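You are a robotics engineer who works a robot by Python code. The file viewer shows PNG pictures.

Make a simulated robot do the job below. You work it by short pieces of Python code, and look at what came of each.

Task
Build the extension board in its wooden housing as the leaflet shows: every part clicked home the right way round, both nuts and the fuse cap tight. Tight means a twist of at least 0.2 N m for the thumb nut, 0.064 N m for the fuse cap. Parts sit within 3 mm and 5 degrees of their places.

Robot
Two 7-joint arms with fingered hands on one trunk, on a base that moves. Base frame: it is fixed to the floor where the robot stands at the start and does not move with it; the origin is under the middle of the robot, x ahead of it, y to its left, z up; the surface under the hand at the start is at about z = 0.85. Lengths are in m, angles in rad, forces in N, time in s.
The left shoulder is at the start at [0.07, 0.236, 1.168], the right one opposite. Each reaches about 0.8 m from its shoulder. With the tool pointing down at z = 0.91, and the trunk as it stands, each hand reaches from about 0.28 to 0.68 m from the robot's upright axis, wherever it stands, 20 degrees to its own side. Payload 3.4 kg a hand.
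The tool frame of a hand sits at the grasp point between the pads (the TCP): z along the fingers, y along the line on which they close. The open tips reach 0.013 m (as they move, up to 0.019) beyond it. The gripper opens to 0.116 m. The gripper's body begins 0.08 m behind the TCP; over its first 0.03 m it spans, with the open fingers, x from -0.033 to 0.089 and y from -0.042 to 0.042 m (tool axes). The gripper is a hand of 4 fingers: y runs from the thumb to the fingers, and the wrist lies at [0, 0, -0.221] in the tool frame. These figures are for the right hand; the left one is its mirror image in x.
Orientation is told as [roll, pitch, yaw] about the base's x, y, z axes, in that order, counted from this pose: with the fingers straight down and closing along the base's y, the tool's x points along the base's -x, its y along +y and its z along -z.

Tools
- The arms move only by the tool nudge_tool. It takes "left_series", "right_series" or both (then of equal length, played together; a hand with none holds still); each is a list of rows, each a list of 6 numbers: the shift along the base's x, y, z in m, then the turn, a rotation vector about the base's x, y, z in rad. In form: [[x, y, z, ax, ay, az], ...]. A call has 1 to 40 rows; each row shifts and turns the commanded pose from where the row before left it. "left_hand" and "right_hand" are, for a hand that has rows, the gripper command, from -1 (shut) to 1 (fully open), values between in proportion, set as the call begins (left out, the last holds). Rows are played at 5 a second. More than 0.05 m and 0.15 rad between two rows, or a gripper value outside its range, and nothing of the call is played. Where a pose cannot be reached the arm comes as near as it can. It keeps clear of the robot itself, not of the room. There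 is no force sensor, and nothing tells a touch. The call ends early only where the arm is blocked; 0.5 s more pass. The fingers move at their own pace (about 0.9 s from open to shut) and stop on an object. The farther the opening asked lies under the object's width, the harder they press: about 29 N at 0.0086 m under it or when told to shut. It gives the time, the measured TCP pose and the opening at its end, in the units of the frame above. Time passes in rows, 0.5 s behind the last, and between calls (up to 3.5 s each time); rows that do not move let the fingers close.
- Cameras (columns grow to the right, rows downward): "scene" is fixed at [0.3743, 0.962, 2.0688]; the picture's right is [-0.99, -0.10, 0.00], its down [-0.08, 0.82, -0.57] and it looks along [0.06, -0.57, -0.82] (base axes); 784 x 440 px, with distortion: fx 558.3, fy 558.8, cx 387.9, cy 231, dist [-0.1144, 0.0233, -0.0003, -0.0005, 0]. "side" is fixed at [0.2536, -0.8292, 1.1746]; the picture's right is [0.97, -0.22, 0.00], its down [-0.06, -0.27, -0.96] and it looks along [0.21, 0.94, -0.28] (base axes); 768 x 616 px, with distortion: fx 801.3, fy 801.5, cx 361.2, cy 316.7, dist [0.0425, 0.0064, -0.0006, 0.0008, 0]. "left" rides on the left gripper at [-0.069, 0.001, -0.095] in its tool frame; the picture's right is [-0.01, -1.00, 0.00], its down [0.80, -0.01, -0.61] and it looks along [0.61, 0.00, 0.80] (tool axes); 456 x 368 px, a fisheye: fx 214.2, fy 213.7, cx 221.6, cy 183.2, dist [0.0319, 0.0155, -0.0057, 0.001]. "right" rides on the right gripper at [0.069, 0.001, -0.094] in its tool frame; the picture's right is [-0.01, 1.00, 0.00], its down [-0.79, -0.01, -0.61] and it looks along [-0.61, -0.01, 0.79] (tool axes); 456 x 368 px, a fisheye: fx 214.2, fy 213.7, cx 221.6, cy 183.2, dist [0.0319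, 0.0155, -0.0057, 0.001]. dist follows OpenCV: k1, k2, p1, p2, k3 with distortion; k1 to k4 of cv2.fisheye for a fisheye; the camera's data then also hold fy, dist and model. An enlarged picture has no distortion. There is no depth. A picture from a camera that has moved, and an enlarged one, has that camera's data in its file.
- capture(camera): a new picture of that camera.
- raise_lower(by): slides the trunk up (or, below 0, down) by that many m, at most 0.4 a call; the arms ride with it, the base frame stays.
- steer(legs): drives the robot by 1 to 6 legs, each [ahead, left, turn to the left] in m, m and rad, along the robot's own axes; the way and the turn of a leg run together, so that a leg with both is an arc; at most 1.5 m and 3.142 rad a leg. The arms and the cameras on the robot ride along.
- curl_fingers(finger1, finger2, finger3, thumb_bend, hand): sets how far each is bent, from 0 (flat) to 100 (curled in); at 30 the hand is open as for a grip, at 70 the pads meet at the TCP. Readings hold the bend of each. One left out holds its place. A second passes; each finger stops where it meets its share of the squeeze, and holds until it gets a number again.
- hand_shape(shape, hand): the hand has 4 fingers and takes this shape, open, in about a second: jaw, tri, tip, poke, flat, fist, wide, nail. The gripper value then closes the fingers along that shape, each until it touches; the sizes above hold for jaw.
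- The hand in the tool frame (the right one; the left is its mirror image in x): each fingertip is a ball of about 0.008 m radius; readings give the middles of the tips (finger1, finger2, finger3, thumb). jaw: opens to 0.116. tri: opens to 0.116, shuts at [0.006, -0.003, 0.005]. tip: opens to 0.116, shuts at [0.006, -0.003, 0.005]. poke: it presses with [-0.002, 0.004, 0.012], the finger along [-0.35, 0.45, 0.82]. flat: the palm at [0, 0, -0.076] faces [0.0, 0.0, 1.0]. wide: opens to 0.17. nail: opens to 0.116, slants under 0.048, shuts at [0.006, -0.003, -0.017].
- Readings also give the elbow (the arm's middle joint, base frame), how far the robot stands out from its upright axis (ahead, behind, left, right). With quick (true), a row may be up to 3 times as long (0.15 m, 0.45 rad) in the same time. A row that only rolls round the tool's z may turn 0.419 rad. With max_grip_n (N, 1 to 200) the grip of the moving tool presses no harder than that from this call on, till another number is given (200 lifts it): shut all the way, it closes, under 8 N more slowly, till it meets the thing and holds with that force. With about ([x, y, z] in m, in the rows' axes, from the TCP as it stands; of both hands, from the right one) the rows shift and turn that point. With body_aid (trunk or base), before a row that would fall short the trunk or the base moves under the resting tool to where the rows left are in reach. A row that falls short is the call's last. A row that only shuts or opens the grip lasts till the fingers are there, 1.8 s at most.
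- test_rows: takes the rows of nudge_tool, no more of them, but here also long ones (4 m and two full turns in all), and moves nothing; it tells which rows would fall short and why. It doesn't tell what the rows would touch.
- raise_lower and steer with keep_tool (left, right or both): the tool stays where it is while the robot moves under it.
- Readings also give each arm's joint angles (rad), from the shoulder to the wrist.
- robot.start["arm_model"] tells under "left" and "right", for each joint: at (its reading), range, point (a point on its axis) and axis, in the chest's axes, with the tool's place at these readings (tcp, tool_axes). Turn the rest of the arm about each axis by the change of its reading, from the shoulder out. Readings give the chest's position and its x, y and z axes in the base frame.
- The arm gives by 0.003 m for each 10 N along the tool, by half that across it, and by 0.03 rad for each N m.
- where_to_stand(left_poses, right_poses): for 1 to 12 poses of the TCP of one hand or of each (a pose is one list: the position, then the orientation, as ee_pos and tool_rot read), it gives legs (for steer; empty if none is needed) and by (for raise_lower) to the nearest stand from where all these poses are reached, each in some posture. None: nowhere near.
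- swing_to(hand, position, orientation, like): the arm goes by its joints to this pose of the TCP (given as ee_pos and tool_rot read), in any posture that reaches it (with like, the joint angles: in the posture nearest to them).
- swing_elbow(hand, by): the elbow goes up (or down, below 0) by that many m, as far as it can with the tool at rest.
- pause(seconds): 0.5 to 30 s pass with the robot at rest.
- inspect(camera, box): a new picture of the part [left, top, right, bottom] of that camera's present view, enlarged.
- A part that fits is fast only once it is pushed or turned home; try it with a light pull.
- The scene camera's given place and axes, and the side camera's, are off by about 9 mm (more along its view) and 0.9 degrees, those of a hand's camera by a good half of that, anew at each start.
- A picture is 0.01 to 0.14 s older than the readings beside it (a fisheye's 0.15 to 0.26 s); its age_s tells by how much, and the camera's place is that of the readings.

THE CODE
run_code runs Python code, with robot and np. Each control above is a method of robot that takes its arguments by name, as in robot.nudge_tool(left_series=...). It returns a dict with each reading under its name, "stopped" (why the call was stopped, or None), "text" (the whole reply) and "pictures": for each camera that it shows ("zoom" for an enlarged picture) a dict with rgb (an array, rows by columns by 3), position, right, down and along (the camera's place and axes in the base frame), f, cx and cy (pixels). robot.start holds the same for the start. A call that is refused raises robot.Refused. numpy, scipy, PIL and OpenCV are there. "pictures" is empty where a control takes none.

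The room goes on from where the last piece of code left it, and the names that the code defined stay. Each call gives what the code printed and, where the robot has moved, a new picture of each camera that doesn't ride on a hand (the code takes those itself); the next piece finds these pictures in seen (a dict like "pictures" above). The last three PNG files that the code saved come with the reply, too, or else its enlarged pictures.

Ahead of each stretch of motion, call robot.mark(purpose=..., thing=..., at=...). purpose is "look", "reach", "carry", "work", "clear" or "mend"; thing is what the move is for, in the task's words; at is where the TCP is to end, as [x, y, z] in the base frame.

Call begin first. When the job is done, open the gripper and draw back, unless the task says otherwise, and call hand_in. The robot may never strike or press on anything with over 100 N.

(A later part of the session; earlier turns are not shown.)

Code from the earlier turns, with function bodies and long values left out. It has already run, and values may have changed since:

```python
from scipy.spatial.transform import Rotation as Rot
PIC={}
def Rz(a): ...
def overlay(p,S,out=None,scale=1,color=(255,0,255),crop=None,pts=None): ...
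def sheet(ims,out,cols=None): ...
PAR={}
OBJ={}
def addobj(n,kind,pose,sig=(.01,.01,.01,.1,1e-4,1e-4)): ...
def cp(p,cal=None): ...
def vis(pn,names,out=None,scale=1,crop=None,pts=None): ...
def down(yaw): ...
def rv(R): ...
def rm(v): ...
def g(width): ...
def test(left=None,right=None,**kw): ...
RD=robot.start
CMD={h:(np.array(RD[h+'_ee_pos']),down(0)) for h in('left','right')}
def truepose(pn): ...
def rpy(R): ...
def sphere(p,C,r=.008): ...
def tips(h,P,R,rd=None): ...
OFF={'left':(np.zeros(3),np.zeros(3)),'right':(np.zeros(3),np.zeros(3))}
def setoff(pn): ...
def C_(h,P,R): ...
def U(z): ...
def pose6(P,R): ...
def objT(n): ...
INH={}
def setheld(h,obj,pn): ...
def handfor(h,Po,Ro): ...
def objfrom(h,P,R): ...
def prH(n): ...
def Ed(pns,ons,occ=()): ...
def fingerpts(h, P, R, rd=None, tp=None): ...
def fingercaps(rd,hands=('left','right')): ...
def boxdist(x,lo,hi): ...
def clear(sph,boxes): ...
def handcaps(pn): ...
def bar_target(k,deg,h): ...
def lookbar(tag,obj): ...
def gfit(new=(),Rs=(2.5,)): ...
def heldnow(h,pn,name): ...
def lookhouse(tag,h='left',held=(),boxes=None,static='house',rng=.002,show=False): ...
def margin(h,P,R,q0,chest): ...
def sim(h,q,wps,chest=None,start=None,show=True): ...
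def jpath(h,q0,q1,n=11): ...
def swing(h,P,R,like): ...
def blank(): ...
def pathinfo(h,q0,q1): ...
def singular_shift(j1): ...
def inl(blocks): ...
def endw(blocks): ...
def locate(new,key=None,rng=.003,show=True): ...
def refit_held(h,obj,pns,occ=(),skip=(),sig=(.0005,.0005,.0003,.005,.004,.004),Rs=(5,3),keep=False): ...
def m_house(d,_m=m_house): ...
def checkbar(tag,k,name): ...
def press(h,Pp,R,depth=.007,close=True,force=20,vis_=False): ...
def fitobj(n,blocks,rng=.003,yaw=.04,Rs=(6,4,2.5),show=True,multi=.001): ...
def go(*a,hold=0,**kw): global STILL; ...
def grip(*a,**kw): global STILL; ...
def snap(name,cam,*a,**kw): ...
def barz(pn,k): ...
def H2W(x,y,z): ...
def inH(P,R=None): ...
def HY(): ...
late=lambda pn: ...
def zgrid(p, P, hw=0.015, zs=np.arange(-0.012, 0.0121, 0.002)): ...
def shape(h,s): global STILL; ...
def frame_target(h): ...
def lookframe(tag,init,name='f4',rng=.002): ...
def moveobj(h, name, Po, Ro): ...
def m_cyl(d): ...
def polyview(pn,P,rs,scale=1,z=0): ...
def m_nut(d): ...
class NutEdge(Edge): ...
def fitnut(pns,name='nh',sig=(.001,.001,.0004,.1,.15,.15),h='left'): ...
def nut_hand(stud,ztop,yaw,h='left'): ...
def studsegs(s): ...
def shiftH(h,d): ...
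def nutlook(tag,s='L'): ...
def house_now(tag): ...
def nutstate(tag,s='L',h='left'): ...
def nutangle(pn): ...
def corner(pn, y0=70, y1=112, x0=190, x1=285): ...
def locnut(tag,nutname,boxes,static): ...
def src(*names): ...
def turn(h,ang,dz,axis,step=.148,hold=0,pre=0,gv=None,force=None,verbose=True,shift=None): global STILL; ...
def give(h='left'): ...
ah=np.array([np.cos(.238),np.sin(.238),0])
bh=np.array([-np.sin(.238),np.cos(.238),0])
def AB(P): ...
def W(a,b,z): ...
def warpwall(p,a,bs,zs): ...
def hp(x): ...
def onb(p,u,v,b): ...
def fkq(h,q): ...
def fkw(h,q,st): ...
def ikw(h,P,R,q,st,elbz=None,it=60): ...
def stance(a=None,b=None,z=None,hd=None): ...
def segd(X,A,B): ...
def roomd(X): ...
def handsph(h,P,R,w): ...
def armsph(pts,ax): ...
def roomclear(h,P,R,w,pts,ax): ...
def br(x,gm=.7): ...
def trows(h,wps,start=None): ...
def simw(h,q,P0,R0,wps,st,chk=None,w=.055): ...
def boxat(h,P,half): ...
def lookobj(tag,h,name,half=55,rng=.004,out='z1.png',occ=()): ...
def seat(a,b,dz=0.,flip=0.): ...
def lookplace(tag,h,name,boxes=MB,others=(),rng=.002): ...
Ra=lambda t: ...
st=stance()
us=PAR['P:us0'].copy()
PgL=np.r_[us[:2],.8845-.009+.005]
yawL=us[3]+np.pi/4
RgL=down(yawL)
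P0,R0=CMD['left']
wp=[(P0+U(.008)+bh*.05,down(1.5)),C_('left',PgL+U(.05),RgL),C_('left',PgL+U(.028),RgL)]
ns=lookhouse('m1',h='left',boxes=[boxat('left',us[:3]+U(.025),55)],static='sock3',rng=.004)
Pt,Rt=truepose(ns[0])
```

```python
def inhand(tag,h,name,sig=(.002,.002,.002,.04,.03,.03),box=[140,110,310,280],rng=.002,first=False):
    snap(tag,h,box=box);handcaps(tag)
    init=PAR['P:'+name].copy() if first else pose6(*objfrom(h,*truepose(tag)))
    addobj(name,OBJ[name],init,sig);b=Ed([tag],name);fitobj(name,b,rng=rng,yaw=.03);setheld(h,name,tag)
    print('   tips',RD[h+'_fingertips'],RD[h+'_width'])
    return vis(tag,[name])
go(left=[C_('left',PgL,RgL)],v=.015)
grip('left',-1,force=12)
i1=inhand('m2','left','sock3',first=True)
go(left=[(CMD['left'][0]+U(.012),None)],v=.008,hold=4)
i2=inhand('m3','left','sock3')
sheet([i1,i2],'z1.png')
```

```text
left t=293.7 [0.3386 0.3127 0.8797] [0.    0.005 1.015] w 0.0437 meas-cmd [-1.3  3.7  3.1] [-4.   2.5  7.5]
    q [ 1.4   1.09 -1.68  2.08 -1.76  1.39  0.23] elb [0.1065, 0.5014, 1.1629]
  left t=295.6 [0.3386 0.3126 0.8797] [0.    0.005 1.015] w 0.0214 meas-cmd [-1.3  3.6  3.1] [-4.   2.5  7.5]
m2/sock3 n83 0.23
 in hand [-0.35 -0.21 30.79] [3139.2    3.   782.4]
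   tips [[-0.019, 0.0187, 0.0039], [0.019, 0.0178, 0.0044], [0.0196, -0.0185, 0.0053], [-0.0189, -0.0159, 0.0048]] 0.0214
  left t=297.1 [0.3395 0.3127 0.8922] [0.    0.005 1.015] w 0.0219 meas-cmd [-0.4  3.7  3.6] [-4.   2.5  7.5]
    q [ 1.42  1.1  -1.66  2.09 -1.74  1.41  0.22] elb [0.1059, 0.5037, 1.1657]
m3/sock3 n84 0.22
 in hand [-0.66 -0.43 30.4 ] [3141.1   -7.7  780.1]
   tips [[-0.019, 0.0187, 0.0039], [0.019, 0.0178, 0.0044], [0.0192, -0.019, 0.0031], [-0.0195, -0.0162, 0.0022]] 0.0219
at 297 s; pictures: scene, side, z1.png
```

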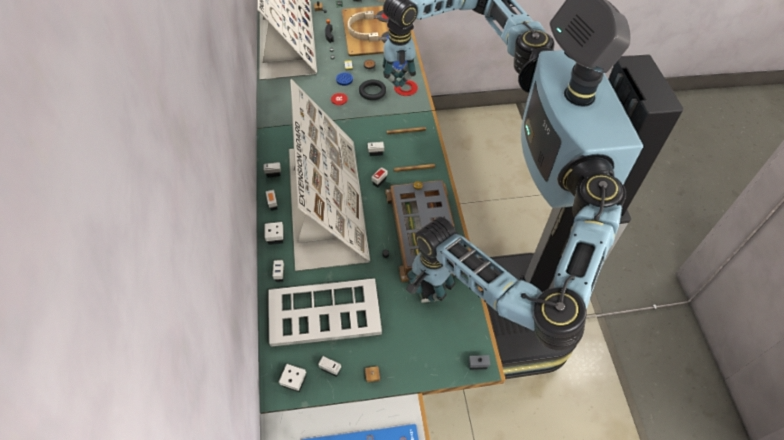

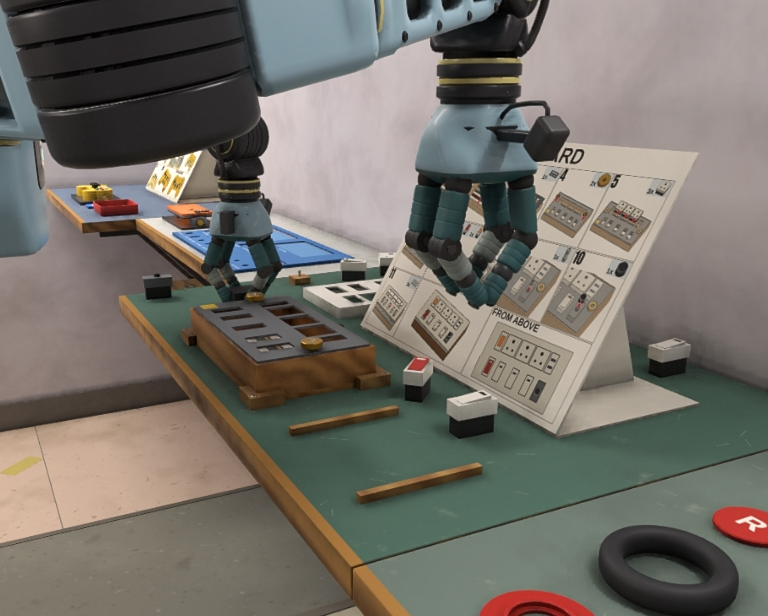

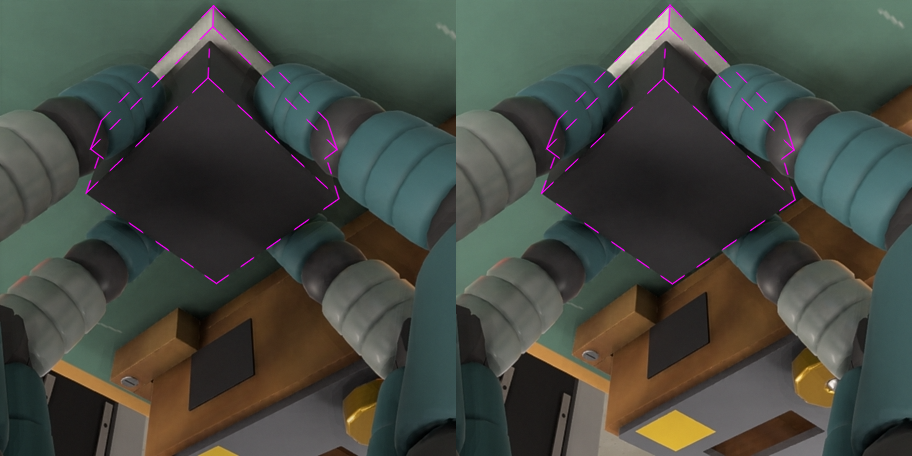

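```python
tl=.35;RL=Ra(-np.pi/2-tl)@RgL;M=W(.43,.22,1.03)
Po,Ro=objfrom('left',M,RL);print(AB(Po),Ro.round(2))
RR=Ra(np.pi/2-tl)@down(us[3]+np.pi/2);MR=Po+RR[:,2]*.0025
print(RR.round(2))
wl=[(CMD['left'][0]+U(.05)+bh*.01,RgL),C_('left',M,RL)]
wr=[(W(.42,-.05,1.09),Ra(.6)@down(us[3]+np.pi/2)),(MR-RR[:,2]*.055,RR)]
q,e,p,_,qs=simw('right',np.array(RD['right_joint angles']),*CMD['right'],wr+[(MR,RR)],st);print(q.round(2),e,AB(p[3]),np.abs(qs[:,5]).min())
test(left=wl,right=wr)
```

```text
[0.4308 0.1914 1.0403] [[ 0.97 -0.09  0.23]
 [ 0.24  0.33 -0.91]
 [ 0.    0.94  0.34]]
[[ 0.07 -0.97 -0.22]
 [-0.34 -0.23  0.91]
 [-0.94  0.01 -0.34]]
[ 1.12  0.3  -1.3   1.66  1.68 -0.59 -2.12] 6.9290364253466876e-06 [ 0.3151 -0.2938  1.0778] 0.5940937929427298
17 rows: every row is in reach
left fingertips at the last pose, as now bent (base frame): [[0.371, 0.305, 1.008], [0.343, 0.308, 1.033], [0.366, 0.322, 1.058], [0.392, 0.32, 1.03]]
right fingertips at the last pose, as now bent (base frame): [[0.378, 0.236, 1.04], [0.38, 0.249, 1.076], [0.389, 0.251, 1.076], [0.388, 0.237, 1.041]]
at 297 s; pictures: scene, side
```

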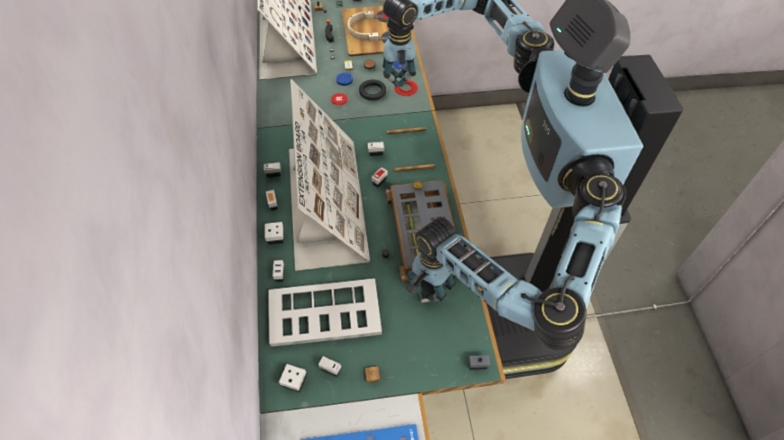

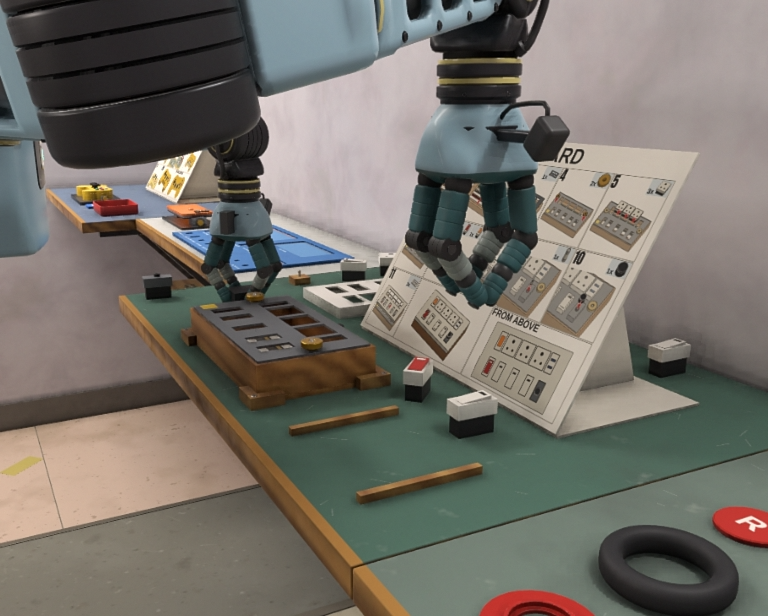

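```python
robot.mark(purpose="mend",thing="socket",at=[float(x) for x in M])
shape('right','jaw')
go(left=wl,right=wr,rg=g(.060),hold=2,w=.12)
i1=inhand('m4','left','sock3')
Po,Ro=objT('sock3');snap('m5','right',box=boxat('right',Po,55));handcaps('m5')
sheet([i1,vis('m5',['sock3'])],'z1.png')
```

```text
jaw 0.1149 [[0.0184, 0.0625, 0.0069], [-0.0187, 0.0603, 0.0066], [-0.0185, -0.0612, 0.0066], [0.0188, -0.0595, 0.0079]]
  left t=304.1 [0.3679 0.3153 1.0293] [-2.05   0.726 -0.093] w 0.0215 meas-cmd [0.2 1.3 3.2] [-4.3 10.3  1.3]
    q [ 0.97  1.2  -1.55  1.46  0.29  1.51 -1.41] elb [0.0598, 0.5082, 1.1169]
  right t=304.1 [0.384  0.2391 1.0607] [ 0.038 -1.218  1.771] w 0.0597 meas-cmd [-1.1 -0.5  2.4] [-3.   1.5  1.9]
    q [ 1.13  0.48 -1.24  1.82  1.77 -0.64 -2.13] elb [0.3718, -0.2601, 1.0908]
m4/sock3 n73 0.38
 in hand [-0.55 -0.39 30.67] [3134.8   -1.4  772.1]
   tips [[-0.0188, 0.0171, 0.0045], [0.0186, 0.0168, 0.0034], [0.0192, -0.019, 0.0031], [-0.0195, -0.0162, 0.0022]] 0.0215
at 304 s; pictures: scene, side, z1.png
```

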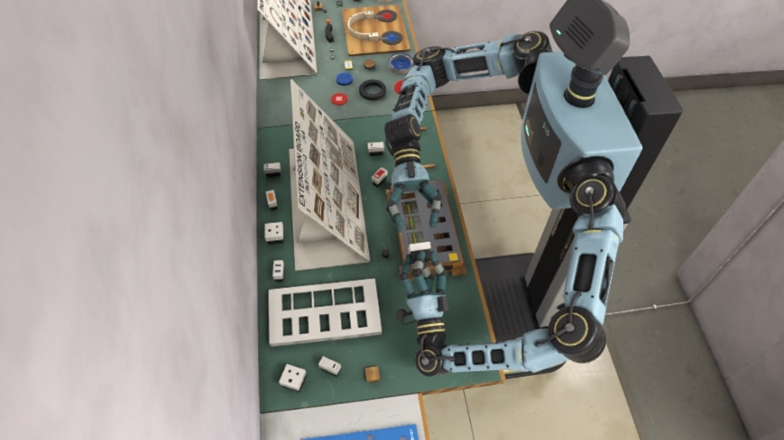

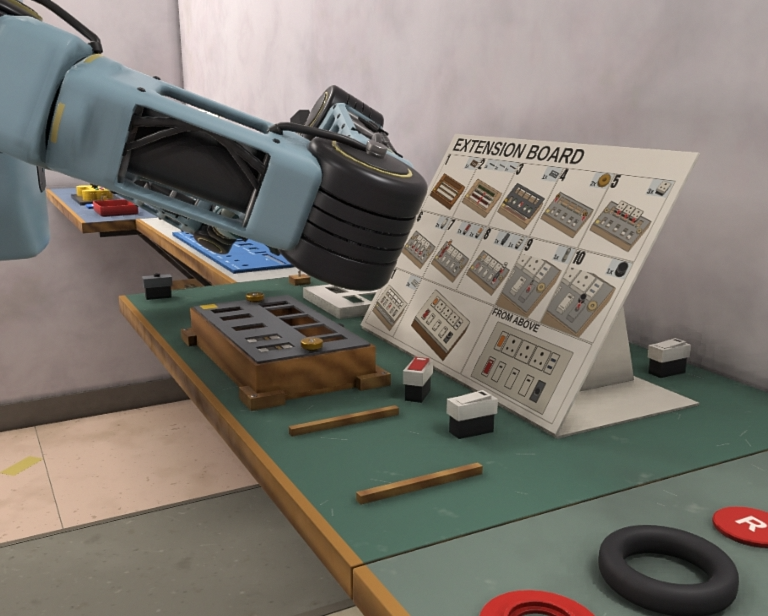

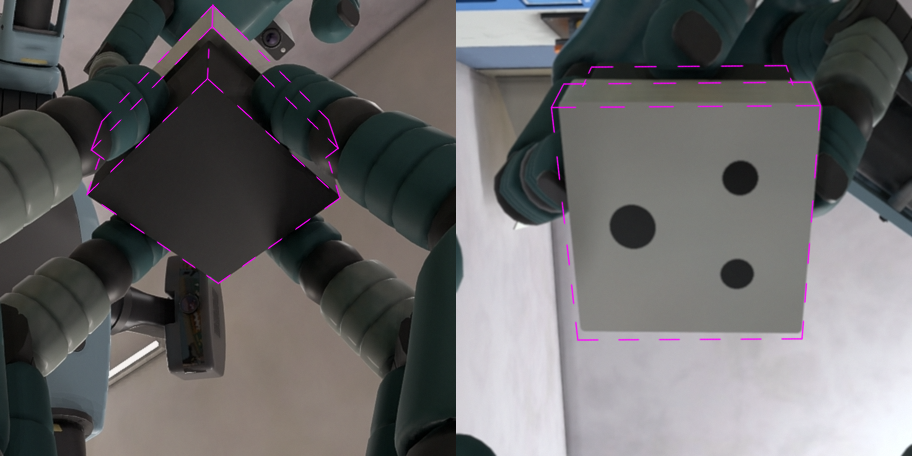

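```python
def relfit(tag,h,name,half=55,sig=(.003,.003,.003,.03,.03,.03),rng=.003,box=None):
    snap(tag,h,box=box or boxat(h,PAR['P:'+name][:3],half));handcaps(tag)
    addobj(name,OBJ[name],PAR['P:'+name].copy(),sig);b=Ed([tag],name);fitobj(name,b,rng=rng,yaw=.03);P,R=setoff(tag);Po,Ro=objT(name)
    print(' obj in tool',np.round(R.T@(Po-P)*1000,2),np.round(Rot.from_matrix(np.diag([-1.,1,-1])@R.T@Ro).as_euler('xyz')*1000,1))
    return vis(tag,[name])
def grasp_on(name,turn_,dz=.0025,off=(0,0)):
    Po,Ro=objT(name);R=Ro@down(turn_);return Po+R[:,2]*dz-R[:,0]*off[0]-R[:,1]*off[1],R
i1=relfit('m6','right','sock3')
Pg,Rg=grasp_on('sock3',np.pi/2);print(AB(Pg),rv(Rg@RR.T))
go(right=[C_('right',Pg,Rg)],v=.018,hold=2)
i2=relfit('m7','right','sock3',box=[140,110,310,280]);sheet([i1,i2],'z1.png')
```

```text
m6/sock3 n128 0.16
 true right [0.3841 0.2422 1.0603] [ 0.0448 -1.2179  1.7633] true-cmd [-1.08  2.54  2.01] [-3.6  3.8  0.6]
 obj in tool [ 1.41 -1.49 53.79] [    6.8    -0.8 -1579.9]
[0.4317 0.1971 1.0395] [ 0.0011  0.0134 -0.0034]
  right t=306.4 [0.3734 0.2916 1.0385] [ 0.065 -1.228  1.739] w 0.0597 meas-cmd [-0.7  0.8  1. ] [ 0.5  2.7 -0.7]
    q [ 1.14  0.31 -1.32  1.68  1.71 -0.56 -2.12] elb [0.3741, -0.2152, 1.0816]
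m7/sock3 n113 0.21
 true right [0.3727 0.2922 1.0402] [ 0.0748 -1.2272  1.7297] true-cmd [-1.38  1.34  2.69] [-0.8  5.8 -0.7]
 obj in tool [-0.81  0.49 -2.84] [    0.8     9.7 -1568.4]
at 306 s; pictures: scene, side, z1.png
```

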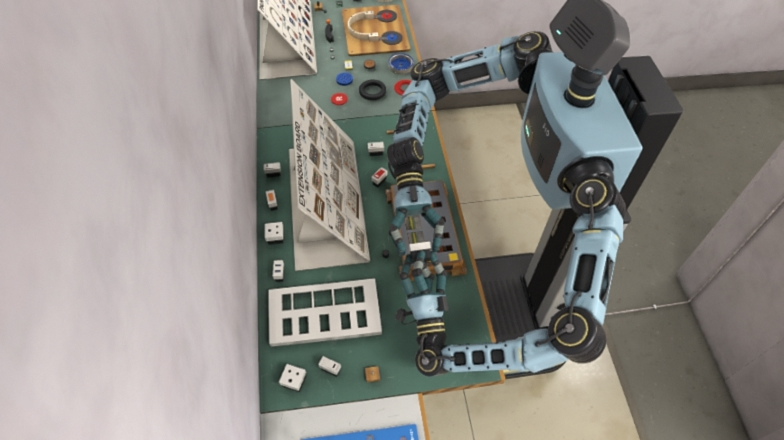

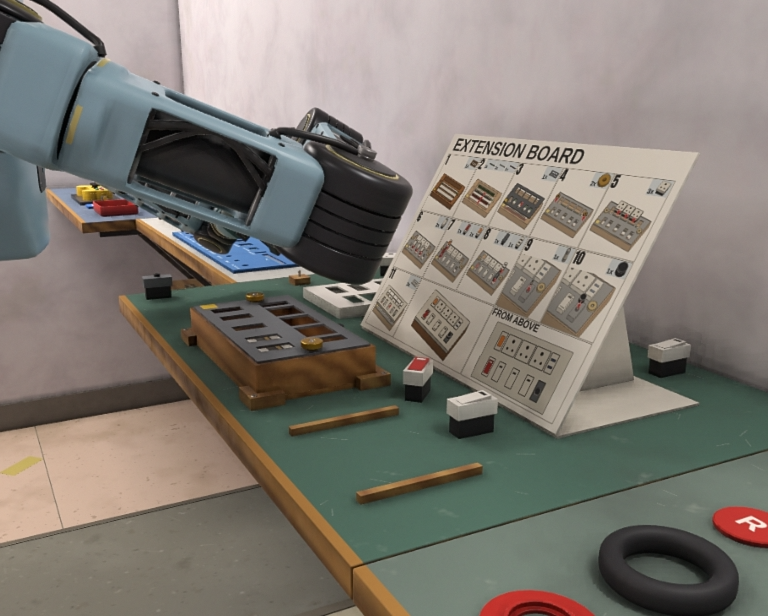

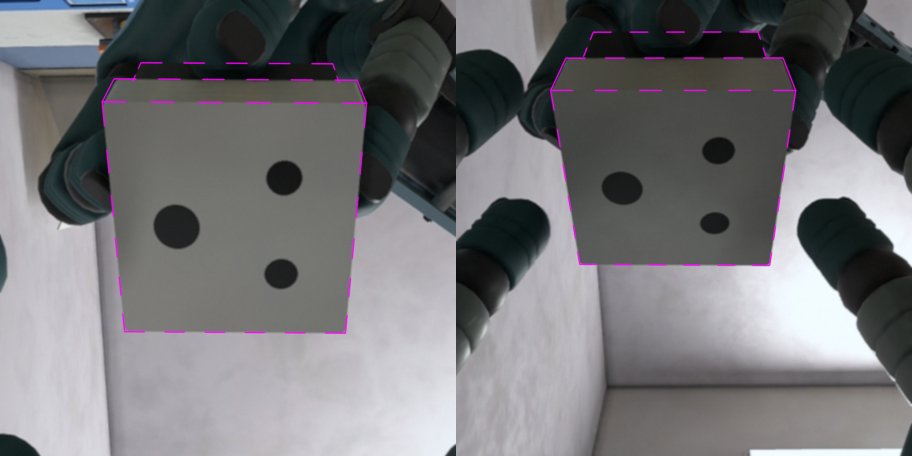

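```python
def tipsov(pn,tp=None,scale=2,crop=None):
    p=PIC[pn];h=p['cam'];P,R=truepose(pn);T=np.array(p['rd'][h+'_fingertips']) if tp is None else np.array(tp);T=T.copy();T[:,0]=np.sign(T[:,0])*.019;c=np.array(cp(p)['position']);S=[]
    for t in T:
        X=P+R@t;d=(X-c)/np.linalg.norm(X-c);e1=np.cross(d,[0,0,1.]);e1/=np.linalg.norm(e1);e2=np.cross(d,e1);pts=[X+.008*(e1*np.cos(u)+e2*np.sin(u)) for u in np.linspace(0,2*np.pi,25)]
        S+=[(pts[i],pts[i+1]) for i in range(0,24,2)]
    return overlay(p,S,scale=scale,crop=crop)
snap('m8','right',box=[110,100,340,260]);print(RD['right_fingertips'])
sheet([tipsov('m8',[[.019,.038,.005],[-.019,.038,.005],[-.019,-.038,.005],[.019,-.038,.005]])],'z1.png')
sheet([tipsov('k3c')],'z2.png')
```

```text
[[0.0192, 0.0383, 0.0054], [-0.0193, 0.038, 0.0051], [-0.019, -0.038, 0.005], [0.0185, -0.0379, 0.006]]
at 306 s; pictures: z1.png, z2.png
```

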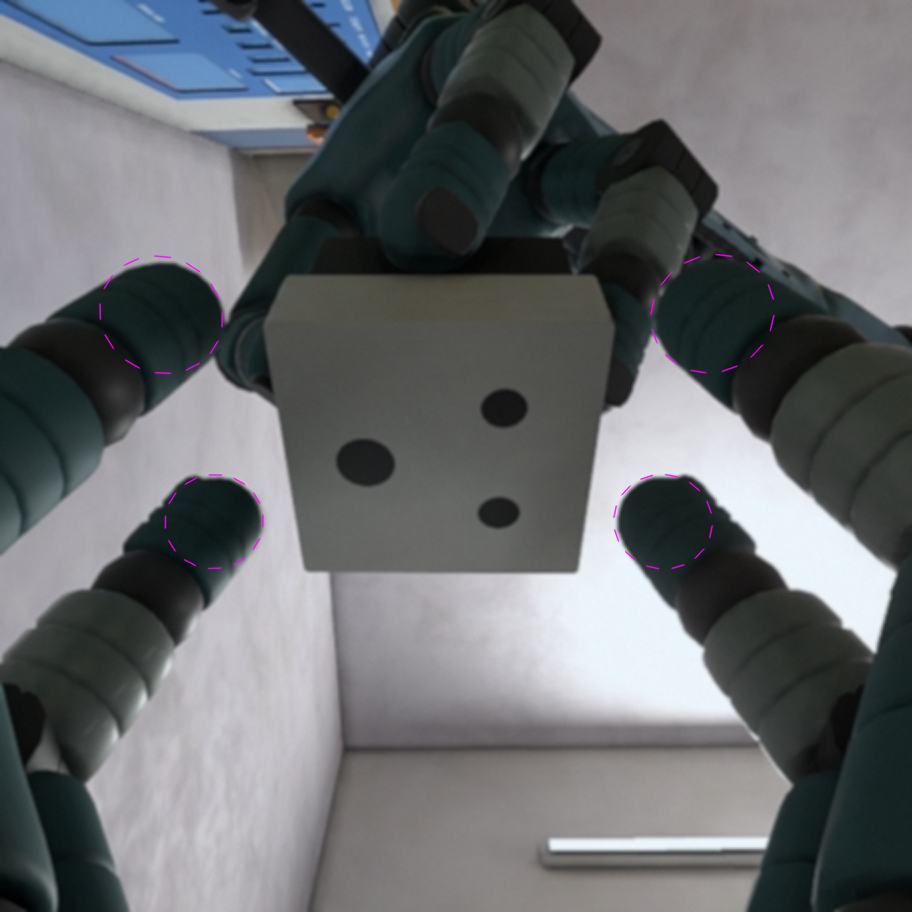

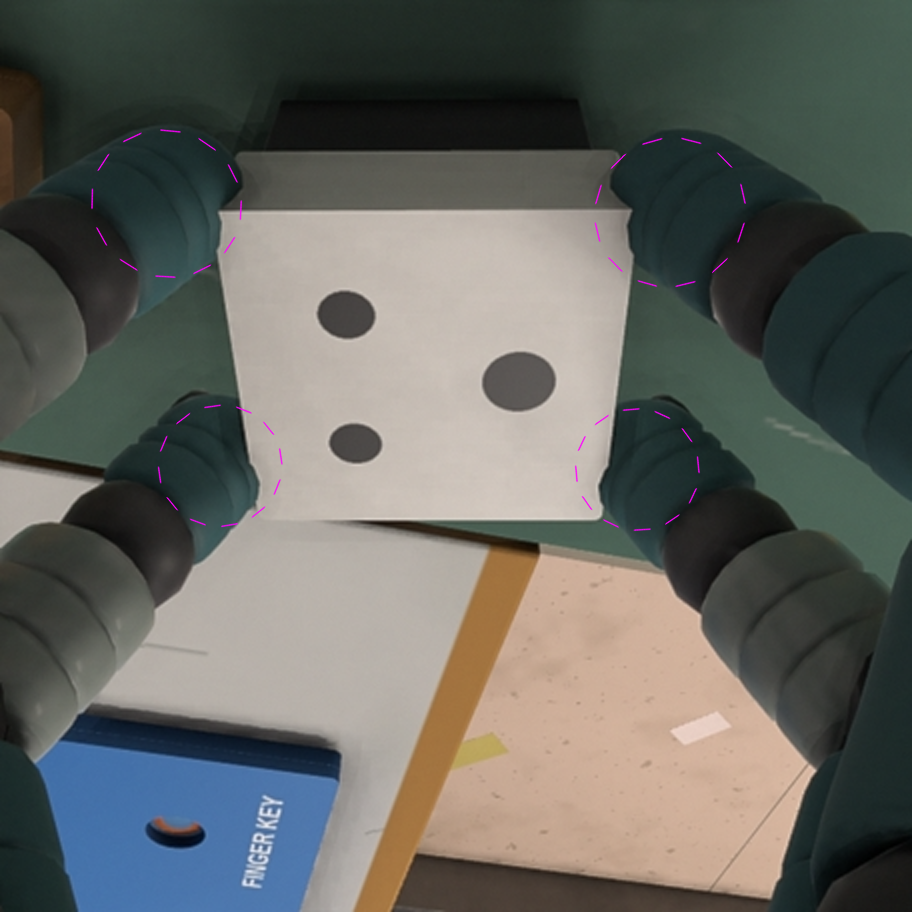

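```python
Pg,Rg=grasp_on('sock3',np.pi/2,dz=.0028,off=(-.0002,0))
go(right=[C_('right',Pg,Rg)],v=.01,hold=1)
grip('right',-1,force=10)
i1=inhand('m9','right','sock3',first=True);sheet([tipsov('m9')],'z1.png')
```

```text
right t=307.5 [0.3729 0.2907 1.0385] [ 0.066 -1.227  1.744] w 0.0597 meas-cmd [-0.7 -0.2  0.4] [-1.3  1.7 -4.7]
    q [ 1.14  0.31 -1.32  1.67  1.72 -0.57 -2.13] elb [0.375, -0.2153, 1.0824]
  right t=309.0 [0.3731 0.2912 1.0387] [ 0.066 -1.228  1.745] w 0.0406 meas-cmd [-0.5  0.3  0.6] [-0.3  1.9 -3.7]
m9/sock3 n101 0.14
 in hand [-0.18  0.2  -3.9 ] [   2.9   -1.6 1572.2]
   tips [[0.019, 0.0275, 0.0046], [-0.019, 0.0269, 0.0046], [-0.0191, -0.0273, 0.0036], [0.0186, -0.0276, 0.0035]] 0.0406
at 309 s; pictures: scene, side, z1.png
```

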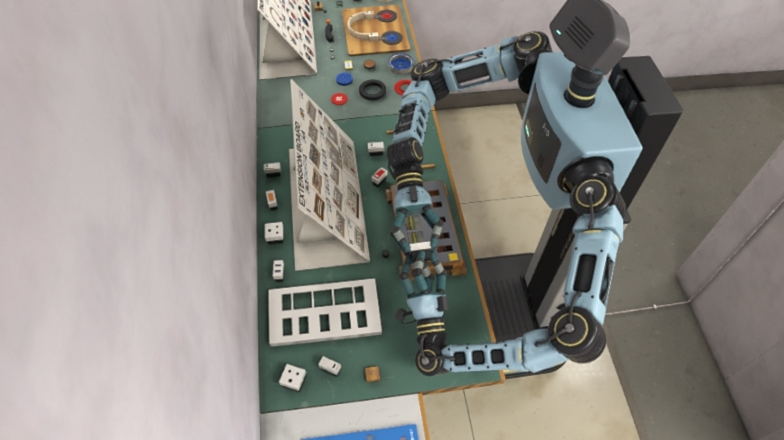

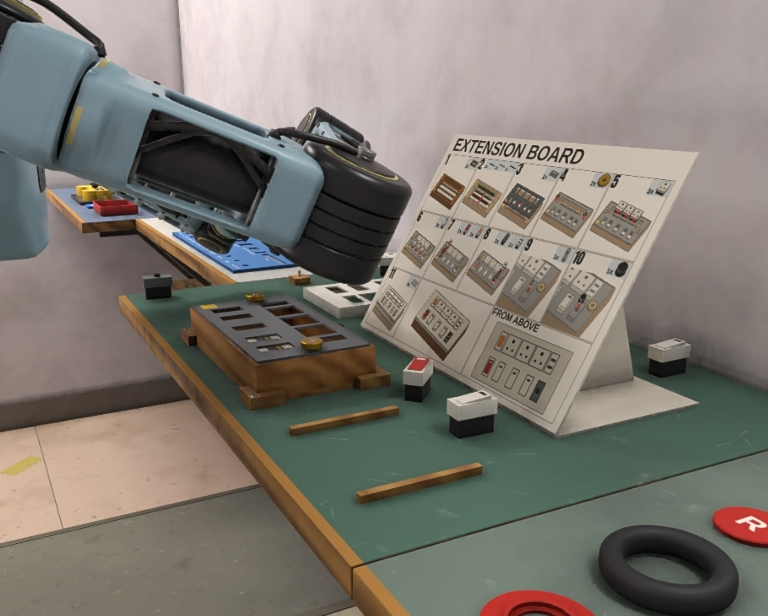

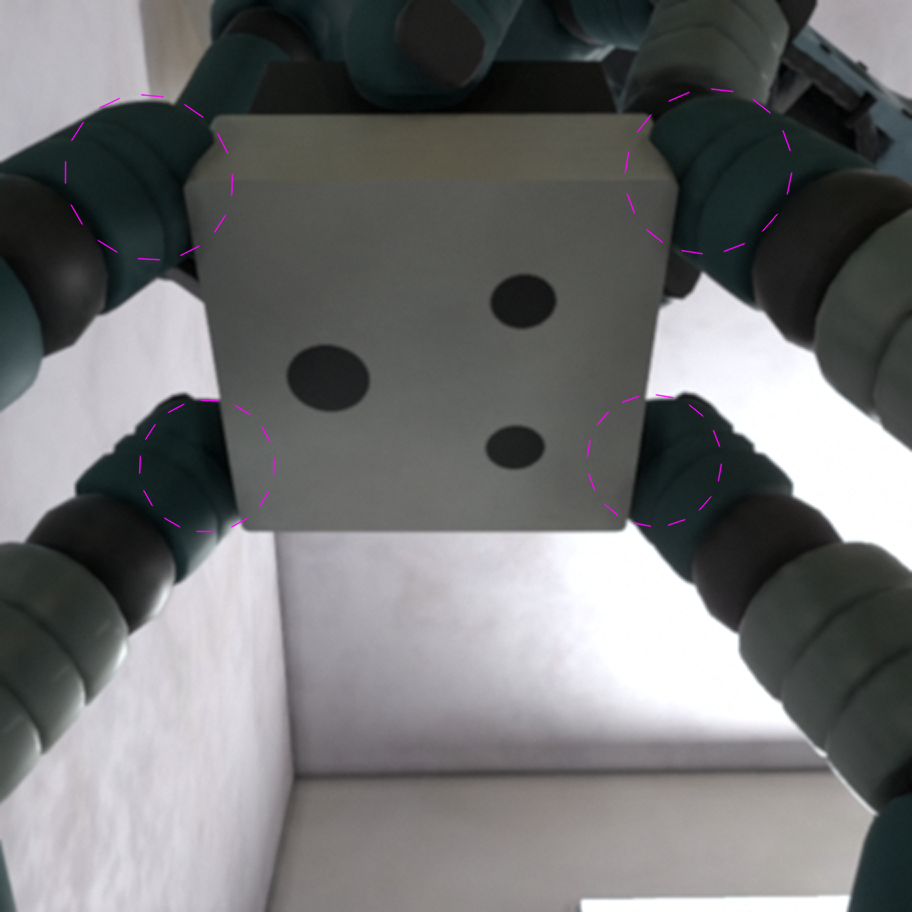

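```python
INH['left']=None
grip('left',g(.038),rows=7)
i1=inhand('m10','right','sock3');sheet([i1],'z1.png')
```

```text
left t=311.1 [0.3674 0.3173 1.0298] [-2.05   0.726 -0.093] w 0.0391 meas-cmd [-0.3  3.3  3.7] [-4.3 10.3  1.3]
m10/sock3 n111 0.12
 in hand [-0.13  0.2  -4.01] [   3.5    1.  1571.9]
   tips [[0.019, 0.0275, 0.0046], [-0.019, 0.0269, 0.0046], [-0.0191, -0.0273, 0.0036], [0.0186, -0.0276, 0.0035]] 0.0405
at 311 s; pictures: scene, side, z1.png
```

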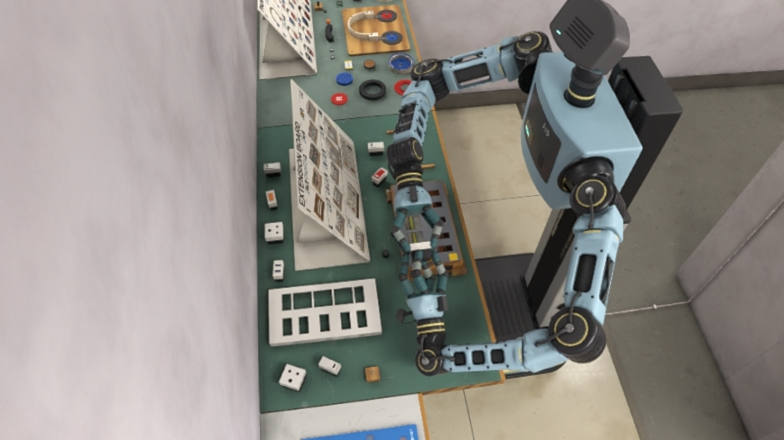

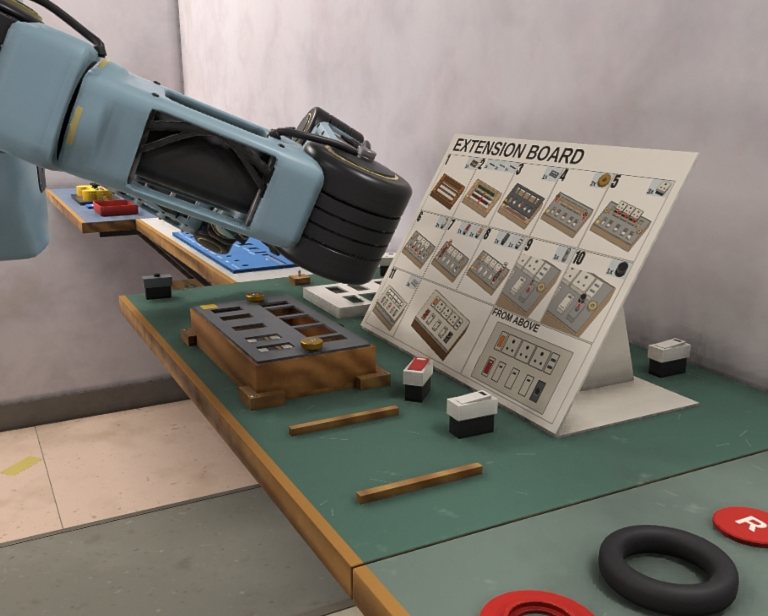

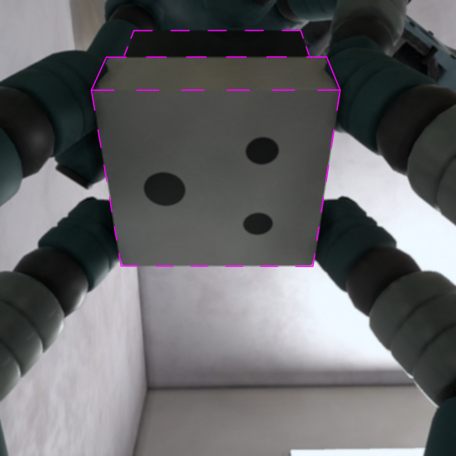

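```python
robot.mark(purpose="mend",thing="socket",at=[float(x) for x in seat(.033,.05,.027)[0]])
PL,RLc=CMD['left'];PR,RRc=CMD['right']
OFF['right']=(np.array([-.001,.0005,.002]),np.zeros(3))
Ph,Rh=C_('right',*handfor('right',*seat(.033,.05,.027)));print(rpy(Rh))
wl=[(PL-RLc[:,2]*.05+U(.01),RLc),(W(.42,.34,1.01),Ra(-.8)@down(1.9)),(W(.42,.42,.99),down(2.9))]
wr=[(PR-RRc[:,2]*.03,RRc),(Ph+U(.03),Rh),(Ph,Rh)]
q,e,p,_,qs=simw('left',np.array(RD['left_joint angles']),*CMD['left'],wl,st);print(q.round(2),e,AB(p[3]))
test(left=wl,right=wr)
```

```text
[-0.001  -0.0035  1.8097]
[ 1.43  1.48 -1.36  1.84 -1.56  1.65  1.46] 1.2945974511905486e-05 [0.1277 0.5029 1.1881]
23 rows: every row is in reach
left fingertips at the last pose, as now bent (base frame): [[0.284, 0.487, 0.991], [0.321, 0.479, 0.991], [0.334, 0.532, 0.99], [0.298, 0.541, 0.99]]
right fingertips at the last pose, as now bent (base frame): [[0.358, 0.152, 0.929], [0.349, 0.189, 0.93], [0.404, 0.202, 0.93], [0.413, 0.165, 0.93]]
at 311 s; pictures: scene, side
```

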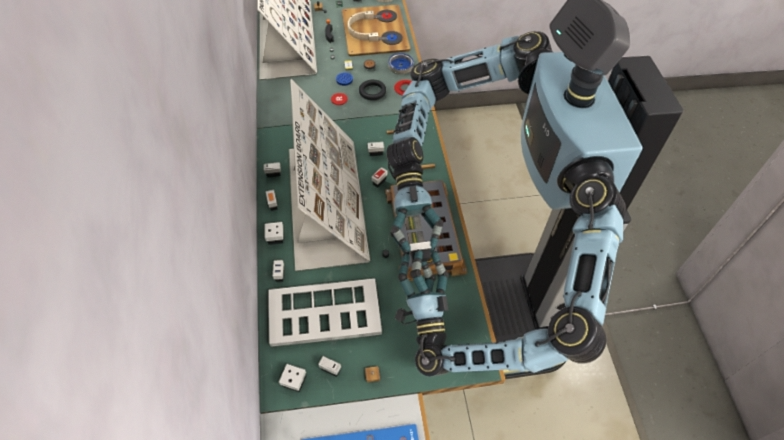

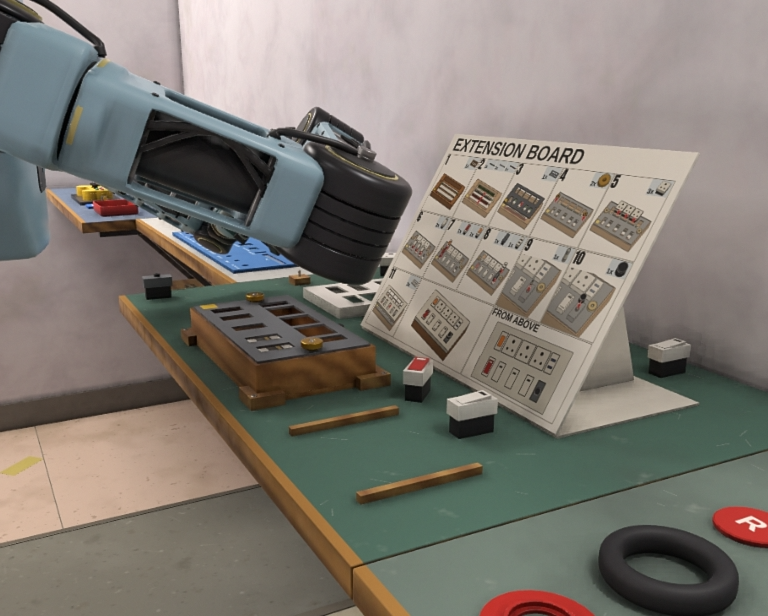

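```python
go(left=wl,right=wr,hold=2,blend=.012,w=.12)
MBR=[[140,110,310,280],[150,20,300,170],[40,40,200,200],[250,40,410,200]]
print(RD['right_width'])
ns=lookplace('m11','right','sock3',boxes=MBR)
sheet([vis(n,['sock3','f5']) for n in ns],'z1.png',cols=2)
```

```text
left t=317.0 [0.3092 0.5093 0.9957] [-0.001 -0.003  2.908] w 0.0387 meas-cmd [0.1 2.1 5.7] [1.7 2.7 8. ]
    q [ 1.32  1.48 -1.23  1.86 -1.57  1.66  1.48] elb [0.0043, 0.5191, 1.1919]
  right t=317.0 [0.3804 0.1771 0.9349] [ 0.003 -0.002  1.805] w 0.0405 meas-cmd [-2.5  1.   1.4] [-2.4  3.6 -4.7]
    q [ 1.58  0.02 -1.69  1.47  1.59 -1.45 -1.7 ] elb [0.3834, -0.1298, 1.1962]
0.0405
 fit [0.32 0.41 0.42 0.37] [ 0.  -0.7 -1.5  6.  -5.5 -3.4]
 true right [0.3809 0.1761 0.9344] [-0.0022  0.0051  1.802 ] true-cmd [-1.99  0.01  0.92] [-8.1 -3.1 -7.6]
  sock3 in housing frame mm [31.1  50.43 43.91] rot mrad [-8.6 -1.1 -7.9] +- [0.07 0.13 0.03 7.47 2.08 2.51]
m11a/sock3 n114 0.11; m11b/sock3 n74 0.09
 in hand [-0.03  0.34 -4.18] [   2.4   -0.6 1572.3]
  sock3 in housing frame mm [30.97 50.33 44.09] rot mrad [-7.5 -2.8 -8.2] +- [0.05 0.05 0.1  2.08 1.32 3.11]
at 317 s; pictures: scene, side, z1.png
```

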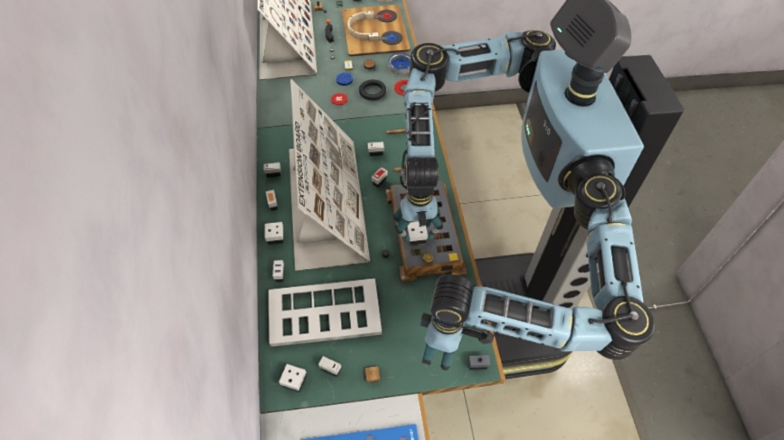

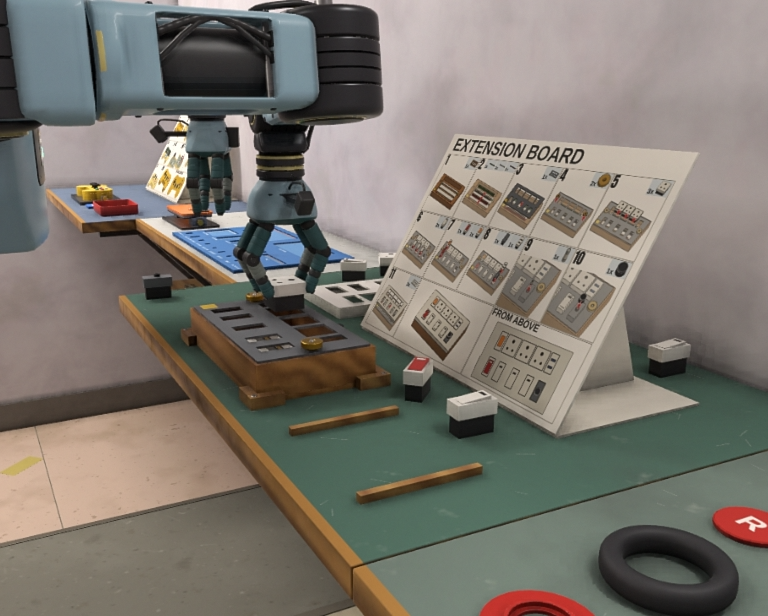

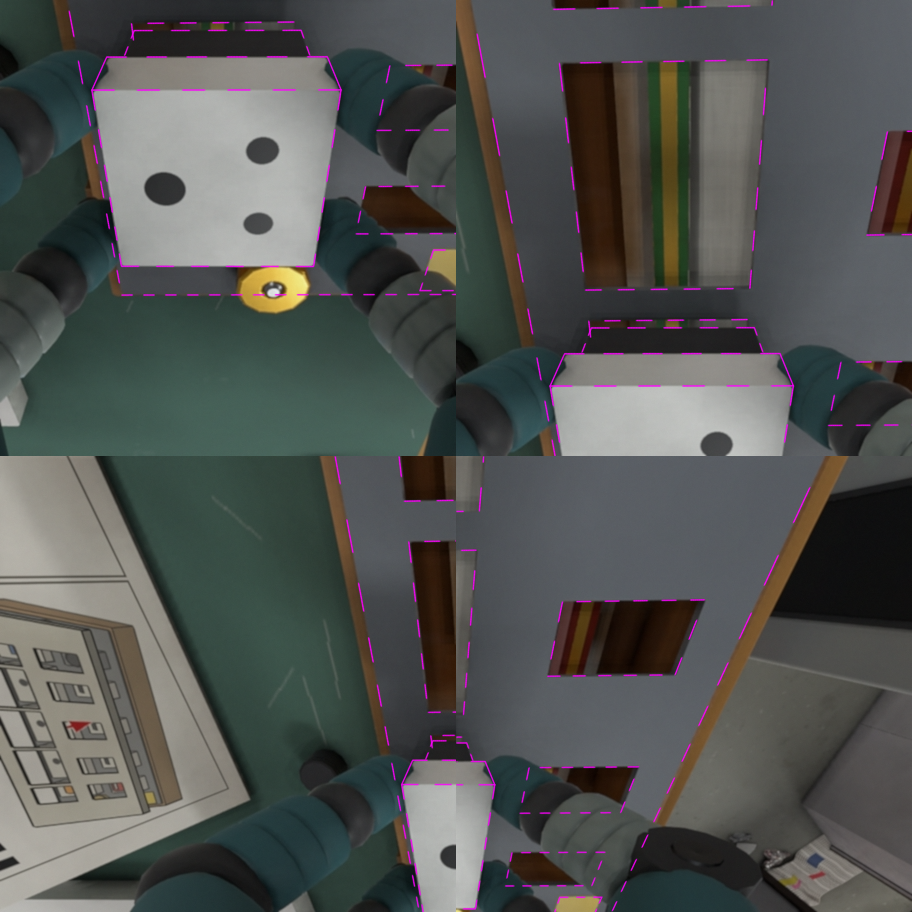

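```python
def relF(name,a,b):
    Pf,Rf=objT('f5');Po,Ro=objT(name);bot=Po+Ro@np.array([0,0,-.035]);x=Rz(PAR['P:f5'][3]).T@(bot-Pf);e=Rot.from_matrix(Rz(PAR['P:f5'][3]).T@Ro).as_euler('xyz');e[2]=(e[2]+np.pi/2)%np.pi-np.pi/2
    print('  %s foot vs window mm'%name,np.round((x-[a,b,0])*1000,2),'rot',np.round(e*1000,1),' head above seat %.2f'%((Po[2]-.9125)*1000));return x-[a,b,0],e
relF('sock3',.033,.05)
go(right=[moveobj('right','sock3',*seat(.033,.05,.022))],v=.008,hold=2)
MB2=[[140,110,310,280],[170,85,280,175],[150,10,300,150],[60,60,200,200],[250,60,390,200]]
ns=lookplace('m12','right','sock3',boxes=MB2);relF('sock3',.033,.05)
snap('m12D','side',seat(.033,.05)[0]-U(.005),36)
sheet([vis(ns[1],['sock3','f5'],scale=2)],'z1.png');vis('m12D',['sock3','f5'],'z2.png')
```

```text
sock3 foot vs window mm [-1.12 -0.57  6.11] rot [-7.5 -2.8 -8. ]  head above seat 26.09
  right t=317.6 [0.3817 0.1775 0.9303] [ 0.001 -0.01   1.813] w 0.0405 meas-cmd [-2.3  0.8  0.9] [-0.8 -0.9 -4.7]
    q [ 1.57  0.03 -1.7   1.47  1.59 -1.44 -1.71] elb [0.3844, -0.1312, 1.188]
 fit [0.49 0.75 0.45 0.47 0.33] [-0.1  1.1 -0.6  6.8  0.2  0.3]
 true right [0.3825 0.1767 0.9304] [ 0.0051 -0.0032  1.8125] true-cmd [-1.52 -0.07  1.  ] [-8.3  1.4 -5.1]
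  sock3 in housing frame mm [32.64 50.47 40.07] rot mrad [0.9 4.5 2.3] +- [0.05 0.05 0.1  2.08 1.32 3.11]
m12a/sock3 n114 0.15; m12b/sock3 n135 0.11
 in hand [-0.06  0.36 -4.19] [   2.7   -2.8 1573.2]
  sock3 in housing frame mm [32.62 50.5  40.08] rot mrad [0.6 2.3 1.3] +- [0.03 0.04 0.08 1.67 0.99 2.6 ]
  sock3 foot vs window mm [ 0.35 -0.12  2.1 ] rot [0.6 2.3 1.5]  head above seat 22.08
at 318 s; pictures: scene, side, z1.png, z2.png
```

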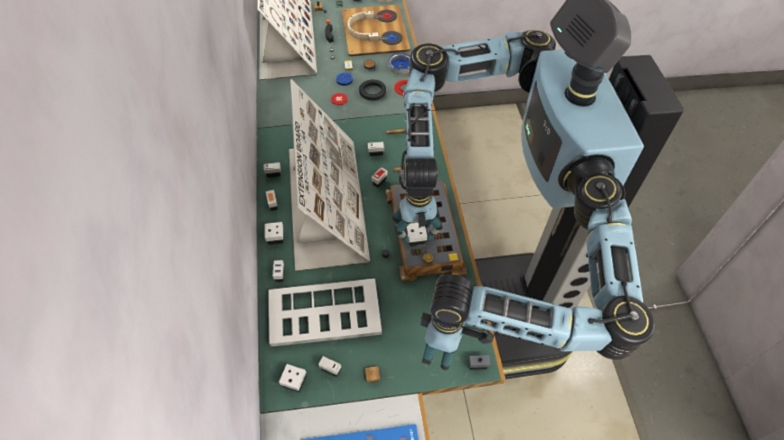

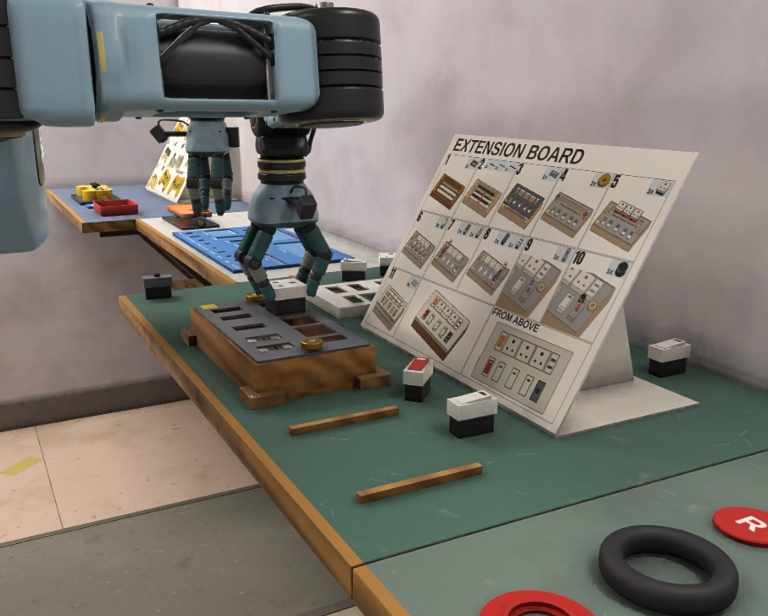

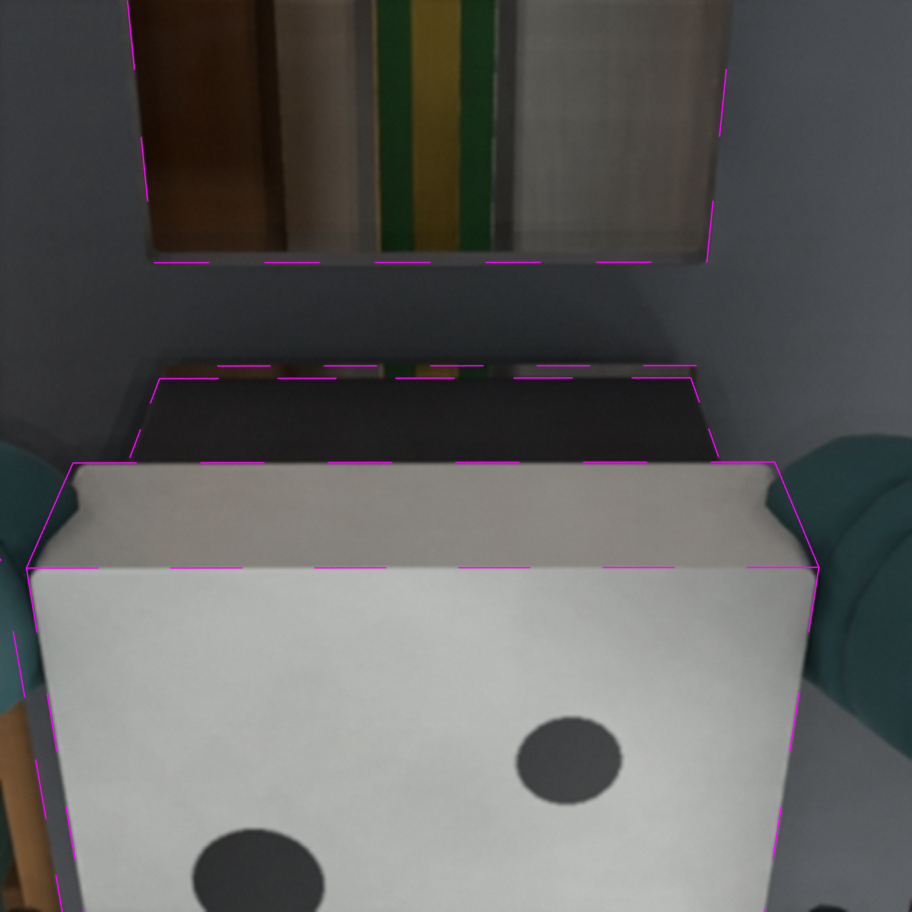

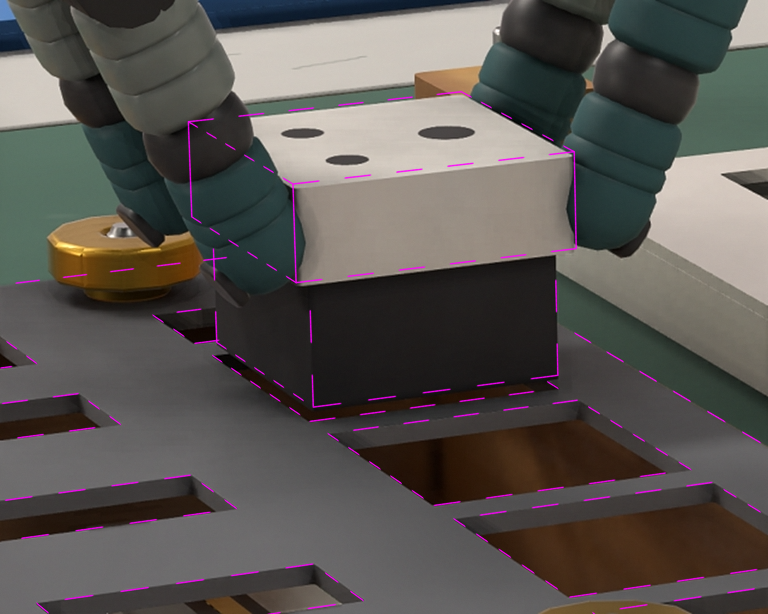

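```python
robot.mark(purpose="carry",thing="socket",at=[float(x) for x in seat(.033,.05,.005)[0]])
Pa,Ra_=moveobj('right','sock3',*seat(.0331,.05,.0215))
go(right=[(Pa,Ra_),(Pa-U(.005),Ra_)],v=.002,hold=1,blend=.0005)
ns=lookplace('m13','right','sock3',boxes=MB2);relF('sock3',.033,.05)
snap('m13D','side',seat(.033,.05)[0]-U(.005),36);vis('m13D',['sock3','f5'],'z2.png')
```

```text
right t=318.9 [0.3809 0.1773 0.9256] [ 0.001 -0.008  1.813] w 0.0405 meas-cmd [-2.8  0.5  1.8] [-2.7  0.9 -3.2]
    q [ 1.56  0.02 -1.7   1.47  1.58 -1.43 -1.71] elb [0.3829, -0.1278, 1.1872]
 fit [0.32 0.51 0.39 2.13 0.33] [-1.  -1.  -1.1  4.3 -7.8 -3.8]
 true right [0.3819 0.1767 0.9253] [-0.0038 -0.0049  1.8106] true-cmd [-1.81 -0.07  1.48] [-4.6 -4.5 -5.6]
  sock3 in housing frame mm [31.98 50.71 34.98] rot mrad [ 2.2 -6.6 -0.7] +- [0.03 0.04 0.08 1.67 0.99 2.6 ]
m13a/sock3 n114 0.42; m13b/sock3 n133 0.41
 in hand [-0.12  0.37 -4.14] [  -3.5   -2.7 1573.4]
  sock3 in housing frame mm [31.97 50.77 34.93] rot mrad [ 8.4 -6.5 -0.8] +- [0.03 0.04 0.08 1.79 1.38 2.56]
  sock3 foot vs window mm [ 0.01  0.43 -3.04] rot [ 8.4 -6.5 -0.6]  head above seat 16.94
at 319 s; pictures: scene, side, z2.png
```

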